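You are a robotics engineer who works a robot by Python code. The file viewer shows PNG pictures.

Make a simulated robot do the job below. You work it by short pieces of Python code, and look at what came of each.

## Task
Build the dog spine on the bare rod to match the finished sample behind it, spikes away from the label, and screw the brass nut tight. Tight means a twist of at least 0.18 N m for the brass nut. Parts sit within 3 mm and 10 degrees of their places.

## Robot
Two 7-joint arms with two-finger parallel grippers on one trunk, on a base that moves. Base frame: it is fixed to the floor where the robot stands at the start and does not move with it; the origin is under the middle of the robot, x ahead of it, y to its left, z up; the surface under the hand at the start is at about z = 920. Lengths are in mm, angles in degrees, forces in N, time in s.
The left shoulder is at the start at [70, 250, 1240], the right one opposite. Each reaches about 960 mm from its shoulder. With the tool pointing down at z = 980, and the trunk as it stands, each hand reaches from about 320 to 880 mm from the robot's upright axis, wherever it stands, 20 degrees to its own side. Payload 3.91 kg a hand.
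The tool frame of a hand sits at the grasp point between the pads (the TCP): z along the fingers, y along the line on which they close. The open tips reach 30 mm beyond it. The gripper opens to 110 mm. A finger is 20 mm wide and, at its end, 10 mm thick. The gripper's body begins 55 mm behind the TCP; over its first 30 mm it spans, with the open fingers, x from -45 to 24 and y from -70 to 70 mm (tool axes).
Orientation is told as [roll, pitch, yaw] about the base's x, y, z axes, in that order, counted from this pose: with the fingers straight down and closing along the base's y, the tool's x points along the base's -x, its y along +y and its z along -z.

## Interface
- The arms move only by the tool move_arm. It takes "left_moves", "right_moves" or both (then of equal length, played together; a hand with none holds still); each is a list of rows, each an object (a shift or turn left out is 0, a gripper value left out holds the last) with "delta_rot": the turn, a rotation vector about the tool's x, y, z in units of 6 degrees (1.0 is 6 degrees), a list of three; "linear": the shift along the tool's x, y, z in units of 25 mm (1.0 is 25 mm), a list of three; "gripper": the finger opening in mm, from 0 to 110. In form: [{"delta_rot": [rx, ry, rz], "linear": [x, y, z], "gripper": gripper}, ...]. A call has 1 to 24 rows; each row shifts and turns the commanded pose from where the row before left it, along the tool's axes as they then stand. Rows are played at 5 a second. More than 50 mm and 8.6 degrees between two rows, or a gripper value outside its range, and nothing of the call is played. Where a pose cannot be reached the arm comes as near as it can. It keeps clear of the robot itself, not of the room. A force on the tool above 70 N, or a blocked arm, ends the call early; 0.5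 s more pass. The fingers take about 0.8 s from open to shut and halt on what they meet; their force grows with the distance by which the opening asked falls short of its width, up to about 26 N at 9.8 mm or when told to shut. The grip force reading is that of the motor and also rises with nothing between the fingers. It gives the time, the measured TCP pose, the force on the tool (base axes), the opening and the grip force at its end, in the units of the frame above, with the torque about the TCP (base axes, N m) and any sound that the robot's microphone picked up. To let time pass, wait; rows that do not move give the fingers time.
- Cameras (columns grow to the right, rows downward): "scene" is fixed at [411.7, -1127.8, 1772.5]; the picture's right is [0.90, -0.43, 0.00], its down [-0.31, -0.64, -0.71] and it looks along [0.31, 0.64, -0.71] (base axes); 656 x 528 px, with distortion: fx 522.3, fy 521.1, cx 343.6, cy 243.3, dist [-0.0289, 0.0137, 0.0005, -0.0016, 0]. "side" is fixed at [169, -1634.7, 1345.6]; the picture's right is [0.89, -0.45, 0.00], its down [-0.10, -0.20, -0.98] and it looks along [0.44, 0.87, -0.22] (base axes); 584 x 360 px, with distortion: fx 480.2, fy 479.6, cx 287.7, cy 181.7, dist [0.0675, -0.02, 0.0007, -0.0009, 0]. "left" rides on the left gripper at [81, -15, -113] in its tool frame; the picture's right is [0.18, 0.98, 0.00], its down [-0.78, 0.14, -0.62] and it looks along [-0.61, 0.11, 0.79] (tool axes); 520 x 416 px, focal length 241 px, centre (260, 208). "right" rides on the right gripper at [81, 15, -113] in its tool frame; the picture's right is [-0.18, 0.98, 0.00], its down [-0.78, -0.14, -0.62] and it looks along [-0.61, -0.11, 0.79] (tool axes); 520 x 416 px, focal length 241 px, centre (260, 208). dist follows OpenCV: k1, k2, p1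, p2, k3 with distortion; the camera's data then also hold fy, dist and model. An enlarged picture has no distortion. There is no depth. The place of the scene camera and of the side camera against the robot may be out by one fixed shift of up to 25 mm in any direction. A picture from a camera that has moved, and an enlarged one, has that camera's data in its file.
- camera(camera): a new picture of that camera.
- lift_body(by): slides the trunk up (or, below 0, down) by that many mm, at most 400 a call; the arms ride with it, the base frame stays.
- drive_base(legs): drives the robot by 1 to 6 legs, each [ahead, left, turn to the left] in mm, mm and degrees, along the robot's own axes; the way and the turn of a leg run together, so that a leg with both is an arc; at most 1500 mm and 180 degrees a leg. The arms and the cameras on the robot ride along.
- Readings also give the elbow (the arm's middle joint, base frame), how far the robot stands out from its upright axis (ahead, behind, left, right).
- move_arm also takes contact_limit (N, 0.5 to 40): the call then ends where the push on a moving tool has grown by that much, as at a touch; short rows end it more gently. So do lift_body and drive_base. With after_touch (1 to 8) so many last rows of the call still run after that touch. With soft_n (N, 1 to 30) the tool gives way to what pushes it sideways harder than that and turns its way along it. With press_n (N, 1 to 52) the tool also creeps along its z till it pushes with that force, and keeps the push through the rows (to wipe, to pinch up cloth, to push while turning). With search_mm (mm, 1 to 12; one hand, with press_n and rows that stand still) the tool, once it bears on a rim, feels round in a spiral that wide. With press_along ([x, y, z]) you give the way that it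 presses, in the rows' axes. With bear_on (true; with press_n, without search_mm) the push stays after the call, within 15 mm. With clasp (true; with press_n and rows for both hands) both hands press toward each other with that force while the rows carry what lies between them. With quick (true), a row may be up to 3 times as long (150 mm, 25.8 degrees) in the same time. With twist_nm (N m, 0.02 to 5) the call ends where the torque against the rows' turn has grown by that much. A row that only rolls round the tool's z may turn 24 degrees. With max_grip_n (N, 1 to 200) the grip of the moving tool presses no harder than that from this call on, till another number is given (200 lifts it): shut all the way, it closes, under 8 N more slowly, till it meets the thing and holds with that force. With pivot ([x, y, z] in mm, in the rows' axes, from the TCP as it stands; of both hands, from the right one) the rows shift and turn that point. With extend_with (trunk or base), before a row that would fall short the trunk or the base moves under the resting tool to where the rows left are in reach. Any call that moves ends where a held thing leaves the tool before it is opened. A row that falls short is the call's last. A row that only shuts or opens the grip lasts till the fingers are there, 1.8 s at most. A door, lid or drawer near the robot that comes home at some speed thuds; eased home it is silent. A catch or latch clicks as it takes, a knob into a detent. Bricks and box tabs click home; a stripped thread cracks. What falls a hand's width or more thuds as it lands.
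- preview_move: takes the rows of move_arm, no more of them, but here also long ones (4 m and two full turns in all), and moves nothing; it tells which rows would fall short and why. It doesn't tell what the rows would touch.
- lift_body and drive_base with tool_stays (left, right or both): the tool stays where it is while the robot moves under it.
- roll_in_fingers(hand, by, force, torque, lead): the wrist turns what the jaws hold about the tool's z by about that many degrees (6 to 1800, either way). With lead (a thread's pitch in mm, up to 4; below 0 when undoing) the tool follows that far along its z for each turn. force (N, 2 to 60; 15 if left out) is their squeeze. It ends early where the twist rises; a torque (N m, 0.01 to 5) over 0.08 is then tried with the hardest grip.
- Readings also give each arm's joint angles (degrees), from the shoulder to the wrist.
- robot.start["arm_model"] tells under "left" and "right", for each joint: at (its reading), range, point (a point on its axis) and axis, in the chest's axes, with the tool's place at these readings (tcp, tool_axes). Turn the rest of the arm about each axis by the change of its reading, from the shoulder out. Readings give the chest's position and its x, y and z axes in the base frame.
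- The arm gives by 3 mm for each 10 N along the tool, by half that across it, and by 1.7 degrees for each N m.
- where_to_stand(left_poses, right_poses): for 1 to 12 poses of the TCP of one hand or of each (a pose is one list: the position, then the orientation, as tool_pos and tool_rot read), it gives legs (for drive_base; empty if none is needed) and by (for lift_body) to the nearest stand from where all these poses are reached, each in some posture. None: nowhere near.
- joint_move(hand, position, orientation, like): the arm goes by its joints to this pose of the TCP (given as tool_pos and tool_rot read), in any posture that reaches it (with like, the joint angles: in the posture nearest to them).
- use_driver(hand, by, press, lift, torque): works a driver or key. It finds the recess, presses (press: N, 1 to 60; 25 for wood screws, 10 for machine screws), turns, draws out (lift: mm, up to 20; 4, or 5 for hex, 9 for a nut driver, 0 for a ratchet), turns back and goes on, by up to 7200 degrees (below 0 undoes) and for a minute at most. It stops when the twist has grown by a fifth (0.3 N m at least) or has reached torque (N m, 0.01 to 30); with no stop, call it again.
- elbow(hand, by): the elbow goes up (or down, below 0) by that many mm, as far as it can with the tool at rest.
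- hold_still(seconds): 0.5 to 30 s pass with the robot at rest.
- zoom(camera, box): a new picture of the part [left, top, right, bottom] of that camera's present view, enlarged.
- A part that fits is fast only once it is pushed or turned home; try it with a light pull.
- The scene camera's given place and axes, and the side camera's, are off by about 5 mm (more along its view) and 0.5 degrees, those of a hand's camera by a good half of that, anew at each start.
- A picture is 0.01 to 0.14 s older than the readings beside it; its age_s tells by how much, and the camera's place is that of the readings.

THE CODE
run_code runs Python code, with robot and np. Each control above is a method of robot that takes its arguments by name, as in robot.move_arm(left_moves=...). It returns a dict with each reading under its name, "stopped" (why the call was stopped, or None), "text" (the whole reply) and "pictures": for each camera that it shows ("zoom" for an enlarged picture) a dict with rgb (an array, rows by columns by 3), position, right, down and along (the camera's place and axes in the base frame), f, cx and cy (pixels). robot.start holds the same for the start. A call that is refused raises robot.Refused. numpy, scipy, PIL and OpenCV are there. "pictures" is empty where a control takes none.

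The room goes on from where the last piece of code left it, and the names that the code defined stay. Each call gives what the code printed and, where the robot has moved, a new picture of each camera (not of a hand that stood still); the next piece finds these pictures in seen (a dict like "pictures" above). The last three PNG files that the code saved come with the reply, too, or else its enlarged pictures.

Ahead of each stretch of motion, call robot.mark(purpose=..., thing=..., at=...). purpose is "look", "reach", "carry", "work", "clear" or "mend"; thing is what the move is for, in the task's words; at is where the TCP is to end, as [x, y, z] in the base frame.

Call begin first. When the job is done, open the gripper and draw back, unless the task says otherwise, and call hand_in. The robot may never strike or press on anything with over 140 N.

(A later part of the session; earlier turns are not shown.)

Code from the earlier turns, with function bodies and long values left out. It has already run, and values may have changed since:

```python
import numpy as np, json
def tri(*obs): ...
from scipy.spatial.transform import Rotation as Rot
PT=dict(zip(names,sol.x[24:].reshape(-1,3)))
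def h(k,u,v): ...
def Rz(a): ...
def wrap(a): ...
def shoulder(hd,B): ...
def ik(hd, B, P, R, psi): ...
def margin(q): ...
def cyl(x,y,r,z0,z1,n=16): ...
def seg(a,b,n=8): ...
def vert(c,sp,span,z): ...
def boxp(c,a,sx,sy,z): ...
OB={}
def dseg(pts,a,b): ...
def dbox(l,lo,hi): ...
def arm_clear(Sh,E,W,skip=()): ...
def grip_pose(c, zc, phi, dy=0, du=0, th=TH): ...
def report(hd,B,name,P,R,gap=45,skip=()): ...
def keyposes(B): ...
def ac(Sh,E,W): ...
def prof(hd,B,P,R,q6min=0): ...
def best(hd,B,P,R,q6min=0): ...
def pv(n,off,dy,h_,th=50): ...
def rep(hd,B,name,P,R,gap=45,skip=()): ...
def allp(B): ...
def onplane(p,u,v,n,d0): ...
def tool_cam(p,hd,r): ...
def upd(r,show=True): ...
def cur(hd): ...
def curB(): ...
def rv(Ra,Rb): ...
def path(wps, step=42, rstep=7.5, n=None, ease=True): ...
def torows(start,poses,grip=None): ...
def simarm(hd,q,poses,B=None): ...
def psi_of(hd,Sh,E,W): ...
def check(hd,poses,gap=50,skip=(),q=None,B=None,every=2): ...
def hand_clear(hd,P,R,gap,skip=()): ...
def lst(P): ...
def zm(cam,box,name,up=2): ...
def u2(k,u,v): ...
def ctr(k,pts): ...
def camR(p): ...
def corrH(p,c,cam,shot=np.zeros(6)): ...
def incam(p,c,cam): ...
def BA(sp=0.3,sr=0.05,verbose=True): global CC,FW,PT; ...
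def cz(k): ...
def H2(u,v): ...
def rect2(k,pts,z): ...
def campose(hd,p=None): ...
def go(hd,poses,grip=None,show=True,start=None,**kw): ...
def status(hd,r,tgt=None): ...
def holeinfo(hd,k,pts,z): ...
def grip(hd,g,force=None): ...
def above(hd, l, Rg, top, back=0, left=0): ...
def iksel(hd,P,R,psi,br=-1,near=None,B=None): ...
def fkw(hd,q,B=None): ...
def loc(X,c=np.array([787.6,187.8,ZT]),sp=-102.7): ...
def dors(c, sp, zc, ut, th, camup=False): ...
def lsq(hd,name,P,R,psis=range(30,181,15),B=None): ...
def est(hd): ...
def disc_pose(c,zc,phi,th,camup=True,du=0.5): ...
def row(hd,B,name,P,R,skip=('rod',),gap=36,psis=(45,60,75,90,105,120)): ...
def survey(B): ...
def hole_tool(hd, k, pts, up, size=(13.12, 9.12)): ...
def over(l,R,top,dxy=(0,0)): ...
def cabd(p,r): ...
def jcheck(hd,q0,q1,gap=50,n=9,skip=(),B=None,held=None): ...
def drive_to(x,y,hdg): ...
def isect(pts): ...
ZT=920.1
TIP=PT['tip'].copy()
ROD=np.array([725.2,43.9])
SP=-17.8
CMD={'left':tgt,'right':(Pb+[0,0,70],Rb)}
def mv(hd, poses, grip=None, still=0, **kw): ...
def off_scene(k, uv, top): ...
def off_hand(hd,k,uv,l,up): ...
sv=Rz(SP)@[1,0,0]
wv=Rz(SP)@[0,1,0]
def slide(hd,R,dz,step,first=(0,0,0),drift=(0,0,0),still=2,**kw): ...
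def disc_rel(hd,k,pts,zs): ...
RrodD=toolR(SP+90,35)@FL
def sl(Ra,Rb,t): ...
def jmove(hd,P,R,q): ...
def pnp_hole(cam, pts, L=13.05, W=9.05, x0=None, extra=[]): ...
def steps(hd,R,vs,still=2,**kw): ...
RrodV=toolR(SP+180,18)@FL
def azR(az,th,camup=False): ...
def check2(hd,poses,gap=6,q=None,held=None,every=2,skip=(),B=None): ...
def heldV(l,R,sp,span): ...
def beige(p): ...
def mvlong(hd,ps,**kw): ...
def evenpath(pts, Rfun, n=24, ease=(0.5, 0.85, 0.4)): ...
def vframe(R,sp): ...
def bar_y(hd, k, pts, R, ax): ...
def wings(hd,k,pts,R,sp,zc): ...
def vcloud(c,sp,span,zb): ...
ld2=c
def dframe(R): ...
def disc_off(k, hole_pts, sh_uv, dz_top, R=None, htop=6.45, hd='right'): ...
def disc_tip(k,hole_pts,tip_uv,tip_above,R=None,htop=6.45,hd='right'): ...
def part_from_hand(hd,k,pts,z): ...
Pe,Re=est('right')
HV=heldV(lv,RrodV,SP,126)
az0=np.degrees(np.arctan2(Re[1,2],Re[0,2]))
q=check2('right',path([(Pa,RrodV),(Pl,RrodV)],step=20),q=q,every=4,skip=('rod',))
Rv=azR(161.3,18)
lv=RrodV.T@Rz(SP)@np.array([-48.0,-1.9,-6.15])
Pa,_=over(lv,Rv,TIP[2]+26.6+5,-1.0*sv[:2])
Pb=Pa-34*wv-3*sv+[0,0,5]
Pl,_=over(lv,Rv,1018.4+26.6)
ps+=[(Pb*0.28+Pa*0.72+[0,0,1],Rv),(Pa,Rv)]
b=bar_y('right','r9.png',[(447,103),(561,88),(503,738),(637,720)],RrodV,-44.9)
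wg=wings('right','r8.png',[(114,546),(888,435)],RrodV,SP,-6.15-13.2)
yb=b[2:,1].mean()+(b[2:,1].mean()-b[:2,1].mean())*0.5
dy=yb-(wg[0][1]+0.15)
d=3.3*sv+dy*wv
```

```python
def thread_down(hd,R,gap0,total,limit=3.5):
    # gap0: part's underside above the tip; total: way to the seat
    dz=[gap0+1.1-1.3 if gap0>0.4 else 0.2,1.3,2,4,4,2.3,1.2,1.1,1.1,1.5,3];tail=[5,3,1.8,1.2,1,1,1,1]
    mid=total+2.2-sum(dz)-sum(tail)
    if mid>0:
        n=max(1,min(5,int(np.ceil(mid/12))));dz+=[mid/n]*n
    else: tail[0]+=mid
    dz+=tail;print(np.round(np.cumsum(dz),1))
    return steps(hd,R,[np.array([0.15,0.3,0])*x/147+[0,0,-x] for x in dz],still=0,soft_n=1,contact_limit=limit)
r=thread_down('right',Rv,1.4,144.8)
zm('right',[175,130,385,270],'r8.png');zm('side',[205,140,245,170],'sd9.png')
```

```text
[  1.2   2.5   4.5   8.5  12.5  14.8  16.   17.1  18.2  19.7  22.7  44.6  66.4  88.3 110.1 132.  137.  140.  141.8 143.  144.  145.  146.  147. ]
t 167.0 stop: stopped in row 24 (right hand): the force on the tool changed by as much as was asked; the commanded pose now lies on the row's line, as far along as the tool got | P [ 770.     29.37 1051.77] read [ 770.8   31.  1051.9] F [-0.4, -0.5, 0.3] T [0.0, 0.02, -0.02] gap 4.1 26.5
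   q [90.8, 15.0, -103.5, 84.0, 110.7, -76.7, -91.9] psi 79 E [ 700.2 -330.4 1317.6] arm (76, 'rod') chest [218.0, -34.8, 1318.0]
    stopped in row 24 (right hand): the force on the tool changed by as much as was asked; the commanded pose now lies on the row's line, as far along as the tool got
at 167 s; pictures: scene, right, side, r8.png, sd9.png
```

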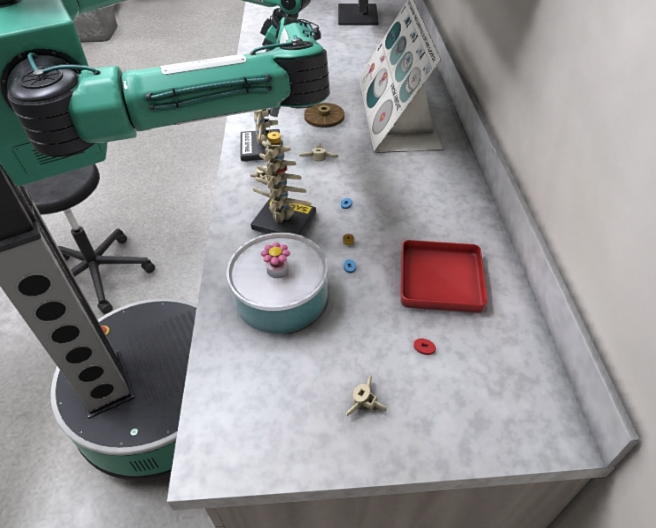

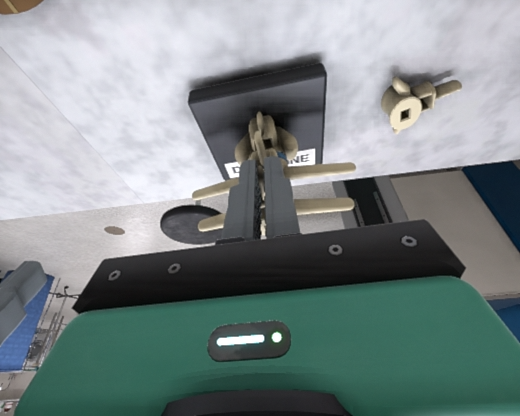

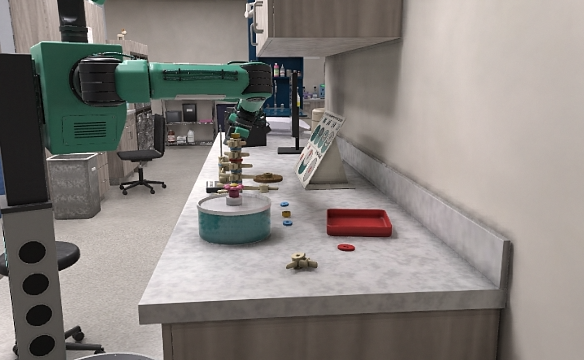

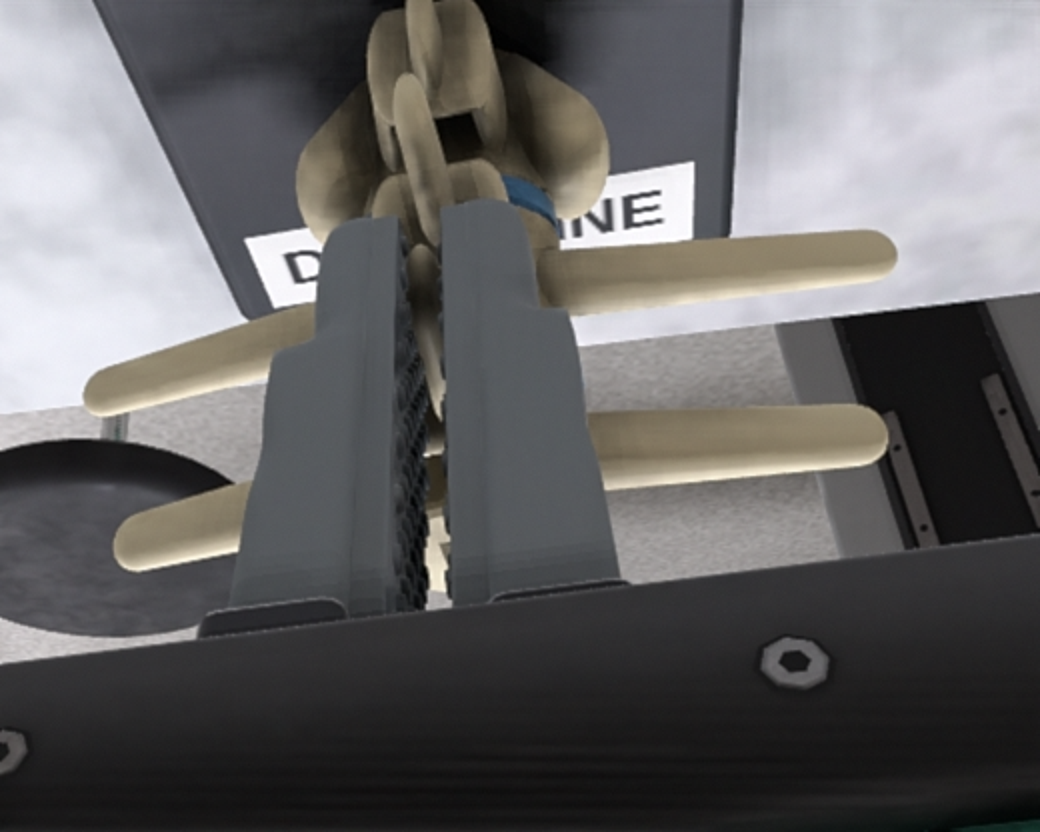

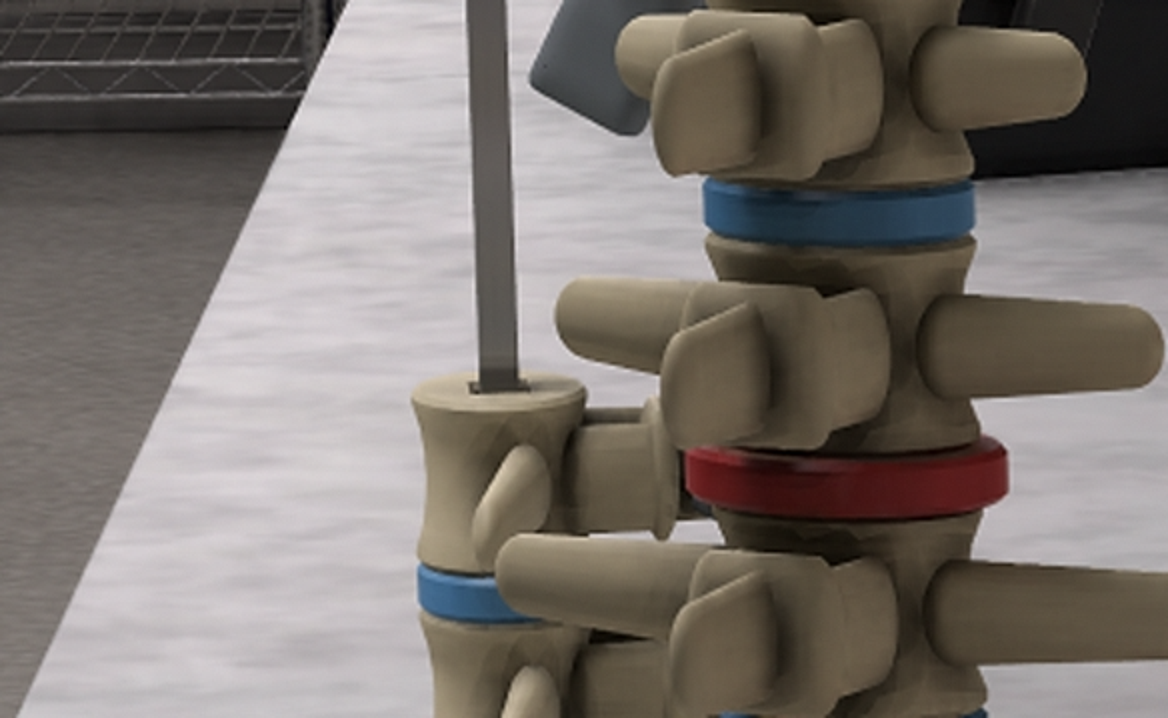

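```python
OB['stack']=np.r_[OB['stack'],vcloud(ROD,SP,126,1018.8)]
for nm,c,az in (('b3',PT['b3'],48.5),('b2',PT['b2'],73),('b2',PT['b2'],253)):
    for th in (35,28,20,0):
        Pd,Rd=disc_pose(c,ZT+0.6,az,th,False,du=-1.2 if th else 0)
        row('right',curB(),f'{nm} az{az} th{th}',Pd,Rd,skip=('rod',),gap=40)
```

```text
b3 az48.5 th35 (16, 'sample')        -  29s  29s  29s   9f -28f [  78   63 -108  105   72  -29    6]
   b3 az48.5 th28 (24, 'sample')        -  30s  30s  30s  20f -22f [  81   60 -110  104   75  -37    6]
   b3 az48.5 th20 (33, 'sample')        -  38s  37s  35s  30s -17f [  84   56 -110  102   78  -46    6]
   b3 az48.5 th0  (41, 'sample')      66s  60s  52s  44s  33s -23f [  85   46 -110   93   85  -67    5]
   b2 az73 th35   (1, 'flower')       67f  67f  67f  66f  53f  33f [ 41  82 -67  96 118 -48 -75]
   b2 az73 th28   (1, 'flower')       75f    -  75f  66f  49f  26f [ 55  82 -82  99 109 -50 -65]
   b2 az73 th20   (5, 'flower')       84f    -  79f  65f  46f  20f [ 69  80 -94 101  99 -53 -54]
   b2 az73 th0    (13, 'flower')     100f 100f  87f  66f  38f   4f [  81   73 -107  104   81  -66  -35]
   b2 az253 th35  (29, 'flower')        -  40s  40s  40s    -    - [  79   58 -108  100   66  -97  160]
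   b2 az253 th28  (26, 'flower')        -  54s  54s  54s  21f    - [  81   62 -108  102   68  -91  158]
   b2 az253 th20  (20, 'flower')        -  72s  72s  62f  28f -10f [  82   66 -108  103   71  -84  155]
   b2 az253 th0   (5, 'flower')       96f  96f  84f  66f  40f   8f [  80   75 -105  104   81  -66  143]
at 167 s; pictures: none, as the robot has not moved
```

```python
zm('scene',[245,135,365,232],'s3.png');zm('side',[200,150,297,210],'sd3.png')
S=OB['sample'];print(S.shape)
Pd,Rd=disc_pose(PT['b3'],ZT+0.6,48.5,35,False,du=-1.2)
l=(S-Pd)@Rd;d=dbox(l,[-24,-57,-110],[24,57,-55]);i=np.argsort(d)[:5];print(S[i],d[i])
```

```text
(623, 3)
[[ 716.8  -303.8  1037.9 ]
 [ 709.73 -298.14 1037.9 ]
 [ 723.51 -310.52 1003.6 ]
 [ 715.48 -303.9  1003.6 ]
 [ 702.66 -292.48 1037.9 ]] [13.95 18.97 20.75 21.66 26.24]
at 167 s; pictures: s3.png, sd3.png
```

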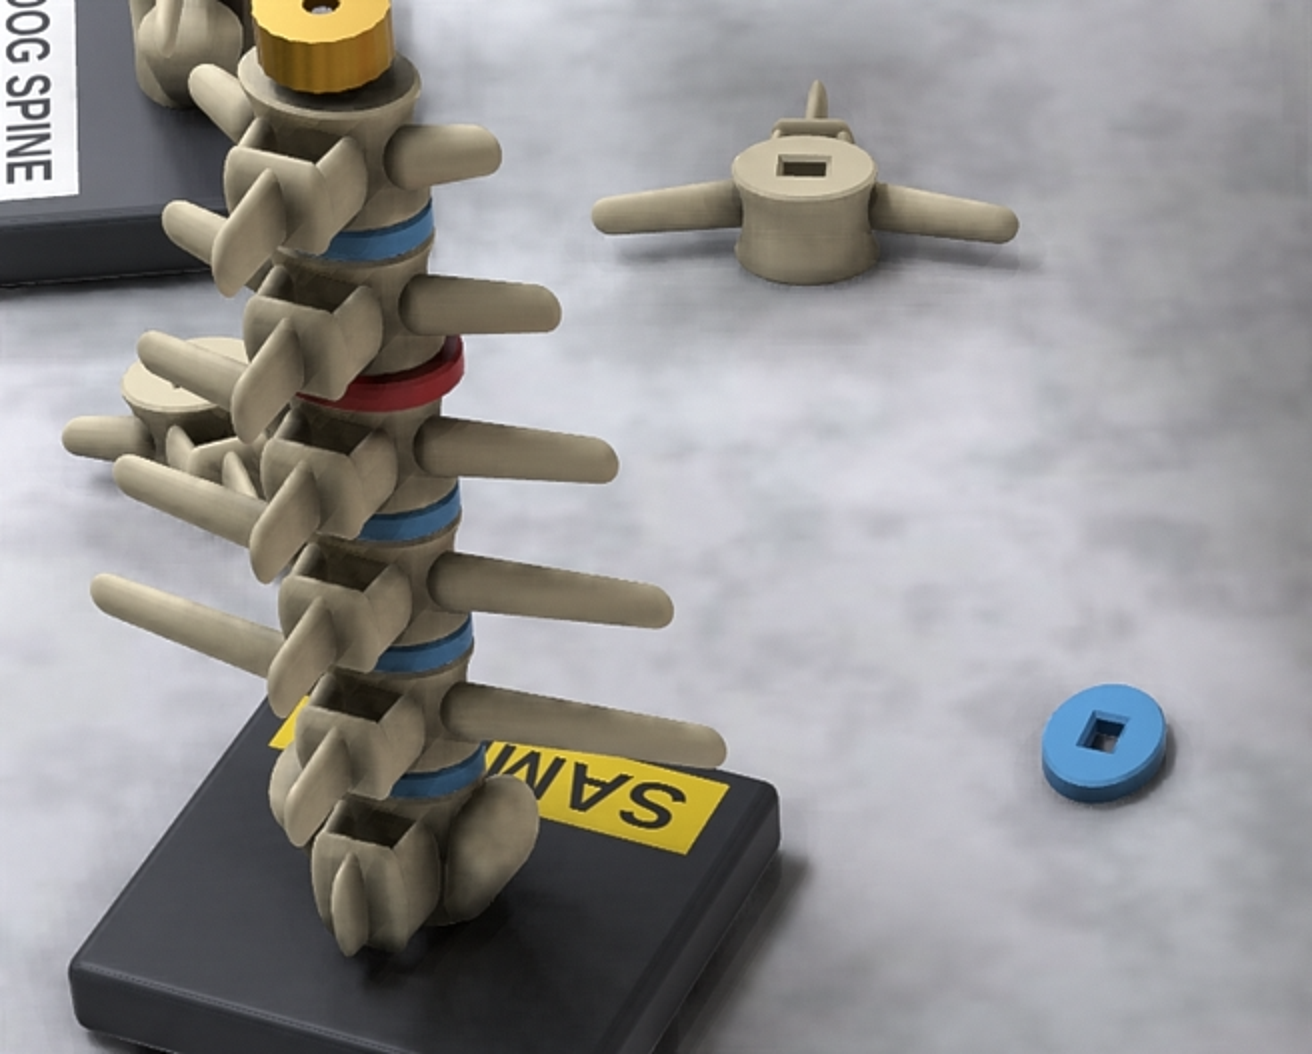

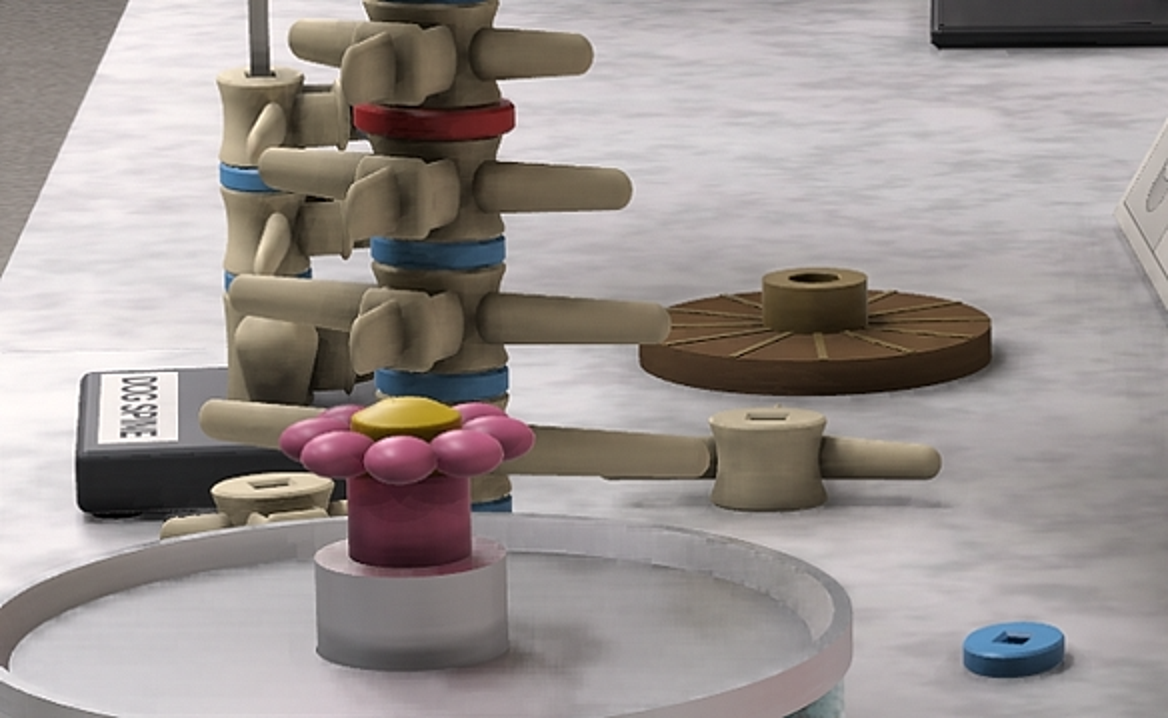

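```python
tips=[]
for a,b in (((726,748),(710,458)),((673,610),(672,324)),((619,463),(633,189)),((561,311),(594,54))):
    X,res=tri(h('s3.png',*a),h('sd3.png',*b));tips.append(X);print(X,res)
tips=np.array(tips);T2=np.r_[tips+[0,0,5],tips-[0,0,5]]
c3=rect2('s3.png',[(1094,709),(1133,717),(1115,760),(1076,751)],926.7)
c4=rect2('s3.png',[(779,155),(831,156),(831,177),(777,175)],946.7)
for az in (46,48.5,52):
    Pd,Rd=disc_pose(c3,ZT+0.6,az,35,False,du=-1.2);l=(T2-Pd)@Rd
    print(az,dbox(l,[-24,-57,-110],[24,57,-55]).round(0),l[1].round(0),l[0].round(0),(np.linalg.norm(l-[88,15,-122],axis=1)-20).min().round(0))
```

```text
[ 721.31 -314.23  998.52] [0.26278620942099057, 0.26278620942132774]
[ 713.99 -308.15 1033.04] [0.3571605069293483, 0.357160506929482]
[ 707.21 -300.8  1067.31] [0.24839549214136403, 0.24839549214144227]
[ 700.27 -293.44 1101.42] [0.34657975814538833, 0.3465797581455143]
s3.png c [ 829.74 -268.78  926.7 ] a 9.22 -43.9 b 15.17 -131.3
s3.png c [846.03 -65.71 946.7 ] a 13.07 -28.2 b 8.63 -115.4
46 [26. 19. 46. 76. 32. 16. 38. 68.] [  31.   56. -128.] [ 50.  46. -99.] 34.0
48.5 [24. 17. 46. 75. 30. 14. 38. 67.] [  29.   61. -126.] [ 48.  51. -98.] 39.0
52 [22. 17. 46. 75. 27. 14. 39. 67.] [  26.   67. -124.] [ 46.  57. -96.] 45.0
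at 167 s; pictures: none, as the robot has not moved
```

```python
OB['sample']=np.r_[OB['sample'],T2]
Pe,Re=est('right');CMD['right']=(Pe,Re)
Pd,Rd=disc_pose(c3,ZT+0.6,48.3,35,False,du=-1.2)
Pp=Pd+[0,0,32]+Rz(48.3)@[10,-6,0]
def leanR(az0,th0,az1,th1,t0=0,t1=1,camup=False):
    def F(t):
        u=np.clip((t-t0)/(t1-t0),0,1);return azR(az0+(az1-az0)*u,th0+(th1-th0)*u,camup)
    return F
ps=evenpath([Pe,Pe+30*sv+[0,0,8],[862,-80,1062],[862,-200,1020],Pp],leanR(161.3,18,48.3,35,0.07),17)
q=check2('right',ps+[(Pd,Rd)],40,every=1)
```

```text
rows 17 largest step [23.48  7.8 ]
0 [ 781.   28. 1055.] hand (16, 'stack') arm (87, 'rod') cab 108 E psi 79 [  90   15 -103   82  111  -78  -94] err 0.0 
1 [ 802.   19. 1060.] hand (22, 'stack') arm (97, 'sample') cab 109 E psi 79 [  90   16 -103   79  112  -78  -95] err 0.0 
2 [ 820.    4. 1061.] hand (39, 'stack') arm (96, 'sample') cab 119 E psi 80 [  90   18 -103   77  113  -77  -91] err 0.0 
3 [ 835.  -14. 1061.] hand (58, 'stack') arm (96, 'sample') cab 119 F psi 80 [  90   20 -103   77  114  -76  -87] err 0.0 
4 [ 848.  -34. 1062.] hand (78, 'stack') arm (97, 'sample') cab 119 F psi 80 [  90   23 -102   77  115  -74  -82] err 0.0 
5 [ 857.  -55. 1062.] hand (86, 'v106') arm (99, 'sample') cab 120 F psi 80 [  90   26 -102   78  116  -71  -77] err 0.0 
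6 [ 862.  -78. 1062.] hand (86, 'v106') arm (101, 'sample') cab 124 F psi 80 [  90   30 -103   80  116  -68  -72] err 0.0 
7 [ 862. -101. 1060.] hand (87, 'v106') arm (102, 'sample') cab 135 F psi 80 [  90   35 -103   83  115  -65  -66] err 0.0 
8 [ 862. -124. 1053.] hand (86, 'v106') arm (100, 'sample') cab 152 F psi 79 [  90   38 -104   86  114  -61  -60] err 0.0 
9 [ 862. -146. 1045.] hand (87, 'v106') arm (97, 'sample') cab 171 F psi 79 [  89   42 -105   89  113  -56  -55] err 0.0 
10 [ 862. -167. 1035.] hand (91, 'v106') arm (91, 'sample') cab 191 W psi 78 [  89   46 -106   91  111  -52  -48] err 0.0 
11 [ 862. -189. 1025.] hand (99, 'v106') arm (84, 'sample') cab 203 W psi 77 [  89   49 -108   93  109  -47  -42] err 0.0 
12 [ 861. -210. 1016.] hand (83, 'sample') arm (79, 'sample') cab 216 W psi 76 [  88   52 -109   96  105  -42  -35] err 0.0 
13 [ 856. -231. 1006.] hand (66, 'sample') arm (70, 'sample') cab 232 W psi 74 [  89   55 -112   99  100  -37  -25] err 0.0 
14 [ 847. -250.  996.] hand (51, 'sample') arm (59, 'sample') cab 249 W psi 73 [  89   58 -114  102   92  -33  -13] err 0.0 
15 [ 838. -266.  987.] hand (37, 'sample') arm (46, 'sample') cab 264 W psi 72 [  89   60 -116  105   83  -30   -1] err 0.0 
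16 [ 834. -273.  983.] hand (31, 'sample') arm (40, 'sample') cab 271 W psi 72 [  89   62 -117  106   78  -29    6] err 0.0 
17 [ 823. -276.  951.] hand (16, 'sample') arm (27, 'sample') cab 304 W psi 70 [  85   61 -118  105   73  -25    8] err 0.0
at 167 s; pictures: none, as the robot has not moved
```

```python
robot.mark(purpose='clear',thing='second-widest vertebra',at=lst(ps[1][0]))
r=grip('right',22)
robot.mark(purpose='reach',thing='third blue disc',at=lst(Pd))
r=mv('right',ps,grip=[22,22,28,34]+[38]*(len(ps)-4))
zm('right',[200,80,330,184],'r1.png')
zm('side',[200,110,330,215],'sd9.png')
```

```text
t 167.5 stop: None | P [ 769.81   29.71 1051.84] read [ 770.6   31.3 1052. ] F [-0.4, -0.2, -0.8] T [0.01, -0.01, 0.0] gap 21.8 0.0
   q [90.8, 15.0, -103.5, 84.0, 110.7, -76.8, -91.9] psi 79 E [ 698.  -329.1 1316.8] arm (75, 'rod') chest [218.0, -34.6, 1318.0]
t 172.1 stop: None | P [ 836.15 -272.32  982.3 ] read [ 836.3 -272.7  982.5] F [-0.3, -0.2, -0.4] T [0.03, -0.01, -0.01] gap 37.8 0.1
   err cam [ 2.07  0.61 -0.71] [0.36 0.26 0.19] err read [ 2.23  0.23 -0.51] [0.22 0.24 0.13]
   q [90.2, 61.3, -117.6, 106.4, 77.7, -28.7, 6.4] psi 72 E [ 540.2 -600.3 1305.8] arm (42, 'sample') chest [218.1, -36.6, 1315.6]
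at 172 s; pictures: scene, right, side, r1.png, sd9.png
```

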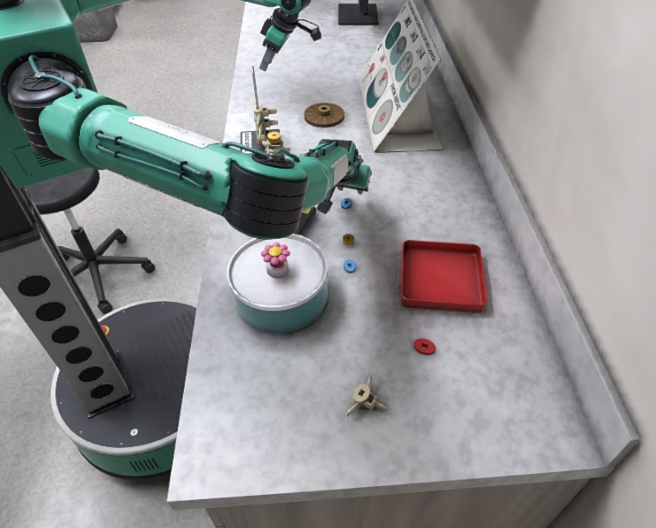

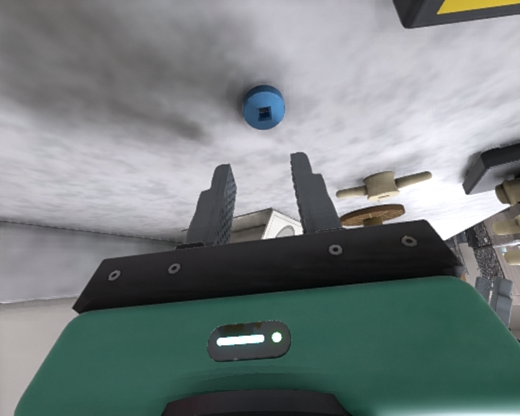

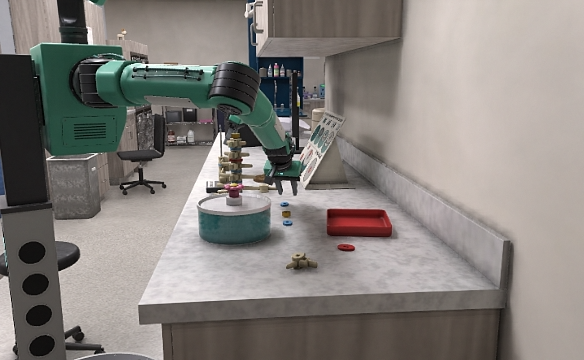

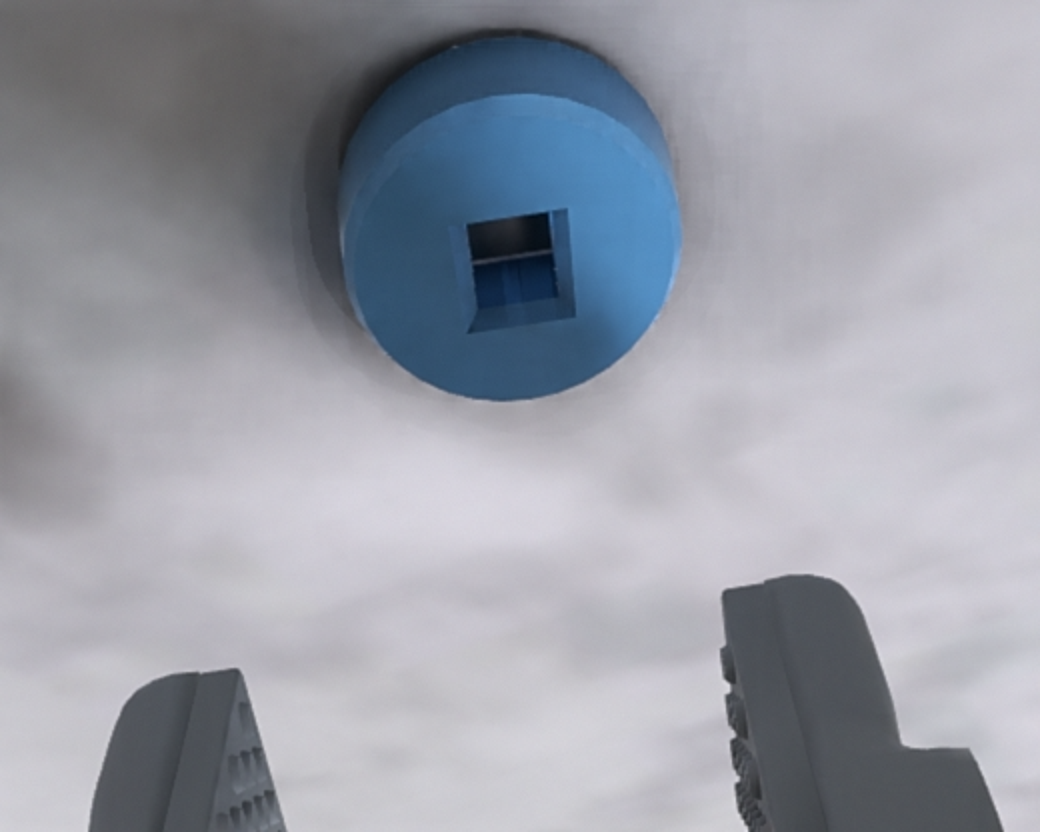

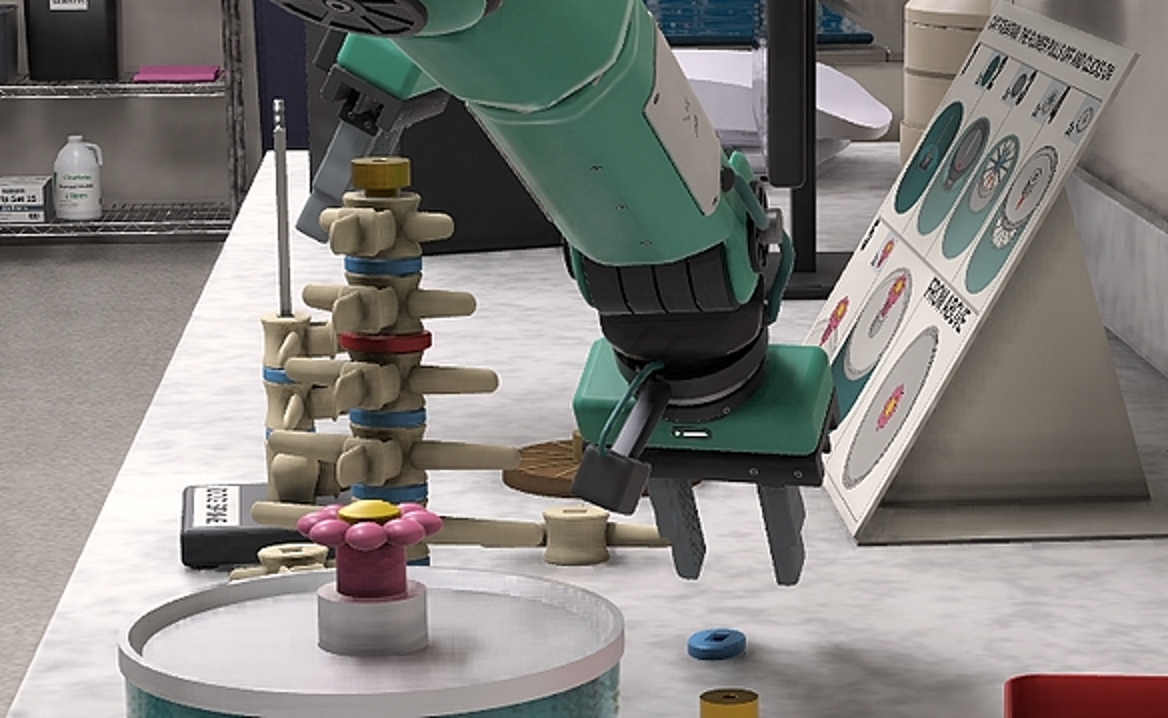

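```python
pts=[(447,227),(568,208),(576,317),(467,334)]
hole,Pe,Re=part_from_hand('right','r1.png',pts,926.7)
def disc_down(hole,az,Pe,Re,th=35,gap=38,du=-1.2):
    CMD['right']=(Pe,Re);Pd,Rd=disc_pose(hole,ZT+0.6,az,th,False,du=du)
    ps=[(Pe+(Pd-Pe)*np.array([a_,a_,b_]),sl(Re,Rd,a_)) for a_,b_ in((0.45,0.3),(0.85,0.6),(1,0.86))]+[(Pd+[0,0,z],Rd) for z in (2.5,1,0,-0.8,-1.6,-2.4,-3.2)]
    r=mv('right',ps,grip=gap,contact_limit=3);return Pd,Rd
```

```text
hole [ 830.44 -267.86  926.7 ] size 9.26 13.17 dirs 135.9 46.1
at 172 s; pictures: none, as the robot has not moved
```

```python
Pd,Rd=disc_down(np.array([830.2,-268.2]),46.2,Pe,Re)
zm('right',[200,110,330,214],'r2.png')
zm('side',[200,110,330,215],'sd9.png')
```

```text
t 175.0 stop: stopped in row 9 (right hand): the force on the tool changed by as much as was asked; the commanded pose now lies on the row's line, as far along as the tool got | P [ 822.37 -276.45  951.18] read [ 821.7 -275.1  951.4] F [1.0, -0.4, -0.7] T [0.0, -0.01, -0.01] gap 37.8 0.0
   err cam [-0.76 -0.88  3.36] [ 0.1  -0.41 -0.29] err read [-1.43  0.47  3.59] [ 0.12 -0.45 -0.27]
   q [85.2, 61.8, -116.7, 107.3, 66.1, -26.7, 16.7] psi 71 E [ 533.9 -604.6 1291. ] arm (22, 'sample') chest [218.0, -36.7, 1315.6]
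    stopped in row 9 (right hand): the force on the tool changed by as much as was asked; the commanded pose now lies on the row's line, as far along as the tool got
!!! commanded pose is no longer known
at 175 s; pictures: scene, right, side, r2.png, sd9.png
```

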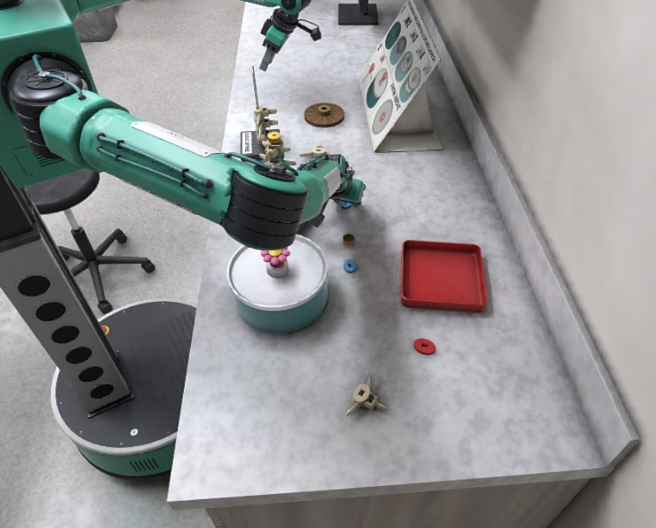

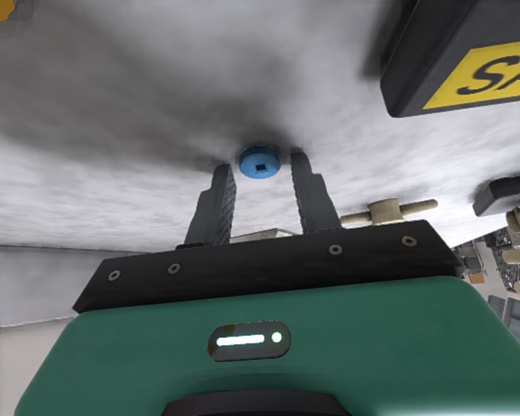

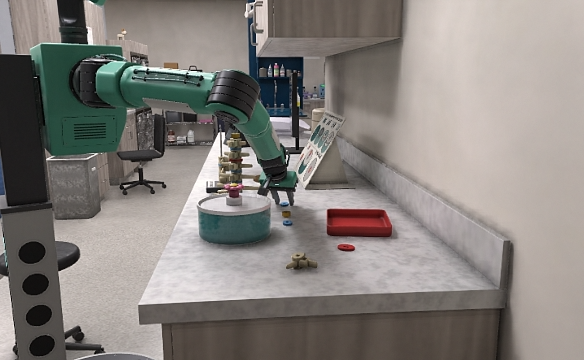

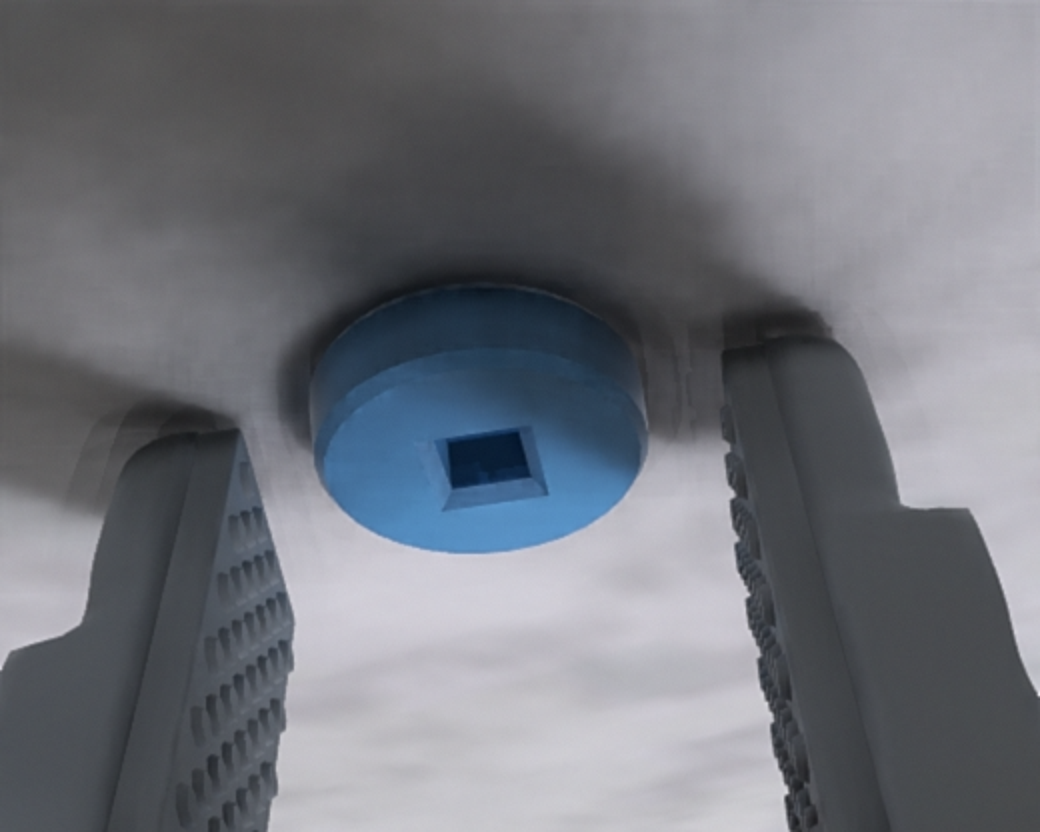

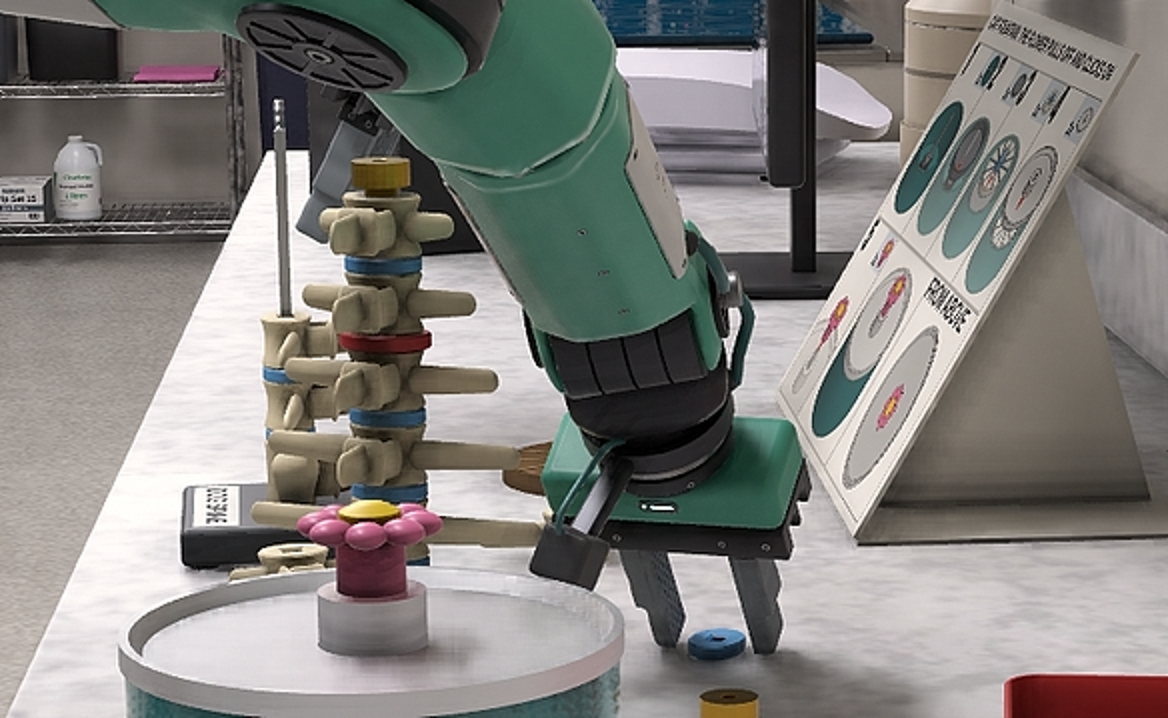

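```python
r=grip('right',0,20)
zm('right',[200,110,330,214],'r3.png')
Pe,Re=est('right');CMD['right']=(Pe,Re)
Pa,_=over(ld2,RrodD,TIP[2]+6.6+8,-0.5*sv[:2]+0.3*wv[:2]);Pb,_=over(ld2,RrodD,TIP[2]+6.6+16,-35*wv[:2]+10*sv[:2])
w=[(Pe,Re),(Pe+[8,2,30],Re),(np.array([832,-215,1070.]),sl(Re,RrodD,0.35)),(np.array([775,-80,1180.]),sl(Re,RrodD,0.8)),(Pb,RrodD),(Pa,RrodD)]
ps=path(w,step=44,rstep=8);q=check2('right',ps,27,every=1,held=([ld2],[18]))
Pl,_=over(ld2,RrodD,1045.6+6.6)
q=check2('right',path([(Pa,RrodD),(Pl,RrodD)],step=20),27,q=q,every=3,skip=('rod',))
```

```text
t 176.0 stop: None | P [ 823.09 -276.7   951.88] read [ 822.2 -275.2  951.4] F [0.4, 0.3, 0.4] T [0.02, 0.02, -0.04] gap 25.7 17.6
   q [85.3, 61.7, -116.8, 107.1, 66.9, -26.6, 16.0] psi 72 E [ 535.4 -604.  1287.6] arm (24, 'sample') chest [217.9, -36.6, 1315.6]
0 [ 830. -275.  974.] hand (22, 'sample') arm (31, 'sample') cab 281 W psi 72 [  88   62 -117  107   72  -28   13] err 0.0 part 73 sample
1 [ 831. -261. 1014.] hand (34, 'sample') arm (40, 'sample') cab 239 W psi 74 [  92   62 -116  109   77  -32    9] err 0.0 part 88 sample
2 [ 832. -235. 1048.] hand (31, 'sample') arm (49, 'sample') cab 200 W psi 75 [  95   60 -114  110   83  -35    5] err 0.0 part 112 sample
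3 [ 831. -206. 1080.] hand (31, 'sample') arm (66, 'sample') cab 162 W psi 77 [  98   58 -113  110   88  -38    1] err 0.0 part 142 v106
4 [ 824. -176. 1110.] hand (29, 'sample') arm (81, 'sample') cab 129 W psi 78 [ 100   55 -111  112   91  -41    1] err 0.0 part 148 v106
5 [ 810. -145. 1137.] hand (34, 'sample') arm (97, 'sample') cab 103 W psi 78 [ 102   53 -109  114   92  -43    3] err 0.0 part 161 sample
6 [ 793. -113. 1161.] hand (44, 'sample') arm (115, 'sample') cab 87 W psi 78 [ 104   49 -108  115   92  -45    6] err 0.0 part 145 stack
7 [ 775.  -80. 1180.] hand (67, 'sample') arm (133, 'sample') cab 82 W psi 78 [ 106   46 -107  117   93  -46    9] err 0.0 part 107 rod
8 [ 749.  -49. 1196.] hand (61, 'rod') arm (150, 'sample') cab 91 W psi 77 [ 108   43 -105  119   93  -46   13] err 0.0 part 70 rod
9 [ 723.  -16. 1207.] hand (42, 'rod') arm (164, 'sample') cab 99 F psi 76 [ 109   38 -104  120   92  -47   17] err 0.0 part 36 rod
10 [ 721.   19. 1205.] hand (22, 'rod') arm (170, 'sample') cab 83 F psi 75 [ 108   33 -104  118   90  -46   21] err 0.0 part 5 rod
11 [ 721.   34. 1200.] hand (15, 'rod') arm (170, 'sample') cab 80 F psi 74 [ 108   30 -104  117   89  -46   23] err 0.0 part -4 rod
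0 [ 721.   34. 1190.] hand (116, 'stack') arm (162, 'sample') cab 83 F psi 74 [ 107   30 -105  117   88  -45   23] err 0.0 
3 [ 722.   34. 1135.] hand (61, 'stack') arm (119, 'sample') cab 103 F psi 74 [ 103   30 -109  117   79  -42   27] err 0.0 
6 [ 722.   33. 1082.] hand (9, 'stack') arm (77, 'sample') cab 132 F psi 74 [  98   29 -111  116   71  -39   30] err 0.0 
7 [ 722.   33. 1076.] hand (3, 'stack') arm (72, 'sample') cab 137 F psi 74 [  97   28 -112  116   70  -39   30] err 0.0
at 176 s; pictures: scene, right, side, r3.png
```

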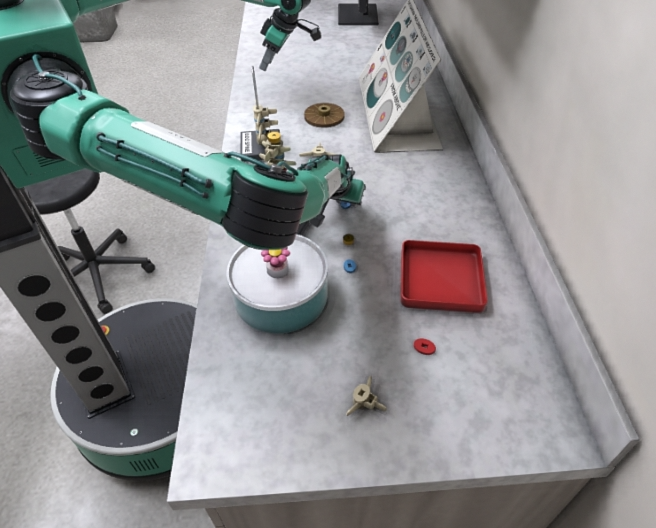

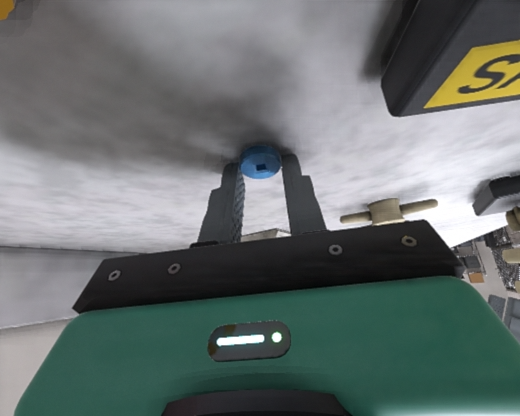

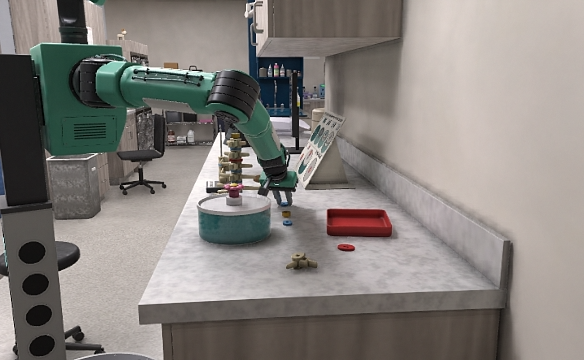

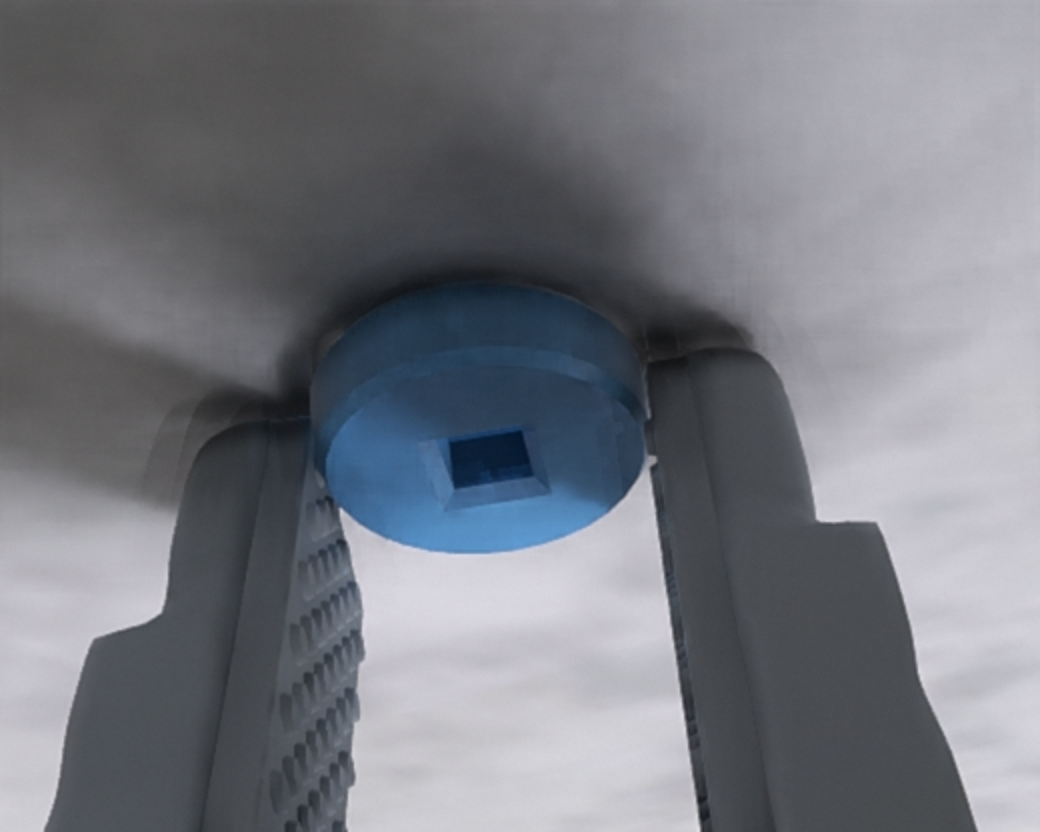

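```python
w=[(Pe,Re),(Pe+[10,0,30],Re),(np.array([845,-218,1070.]),sl(Re,RrodD,0.4)),(np.array([782,-82,1182.]),sl(Re,RrodD,0.85)),(Pb,RrodD),(Pa,RrodD)]
ps=path(w,step=42,rstep=8);q=check2('right',ps,27,every=2,held=([ld2],[18]))
robot.mark(purpose='carry',thing='third blue disc',at=lst(Pl))
r=mv('right',ps)
zm('side',[205,105,245,135],'sd9.png');zm('right',[200,90,330,194],'r4.png')
```

```text
0 [ 830. -276.  972.] hand (21, 'sample') arm (32, 'sample') cab 283 W psi 71 [  88   62 -117  107   72  -28   13] err 0.0 part 74 sample
2 [ 843. -243. 1042.] hand (41, 'sample') arm (57, 'sample') cab 207 W psi 75 [  95   60 -115  108   85  -34    1] err 0.0 part 115 sample
4 [ 840. -189. 1101.] hand (47, 'sample') arm (87, 'sample') cab 138 W psi 77 [  99   55 -111  108   94  -41   -6] err 0.0 part 146 v106
6 [ 812. -132. 1151.] hand (49, 'sample') arm (112, 'sample') cab 88 W psi 78 [ 103   51 -109  112   96  -44   -1] err 0.0 part 162 stack
8 [ 774.  -71. 1187.] hand (77, 'sample') arm (141, 'sample') cab 76 W psi 78 [ 107   45 -107  116   95  -46    7] err 0.0 part 99 rod
10 [ 722.  -13. 1208.] hand (40, 'rod') arm (167, 'sample') cab 97 F psi 75 [ 110   38 -105  120   92  -46   17] err 0.0 part 34 rod
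12 [ 721.   34. 1200.] hand (15, 'rod') arm (171, 'sample') cab 80 F psi 74 [ 109   30 -105  117   89  -45   23] err 0.0 part -4 rod
t 179.8 stop: None | P [ 720.3    34.24 1196.05] read [ 719.2   34.2 1195.6] F [0.4, -0.5, -0.1] T [-0.01, 0.01, -0.01] gap 25.7 18.2
   err cam [-1.15  0.43 -4.16] [-0.29  0.37  0.18] err read [-2.25  0.39 -4.61] [-0.43  0.31  0.21]
   q [108.2, 30.0, -103.9, 117.5, 88.6, -46.2, 23.4] psi 74 E [ 658.7 -431.3 1423. ] arm (168, 'sample') chest [217.8, -35.6, 1315.4]
at 180 s; pictures: scene, right, side, sd9.png, r4.png
```

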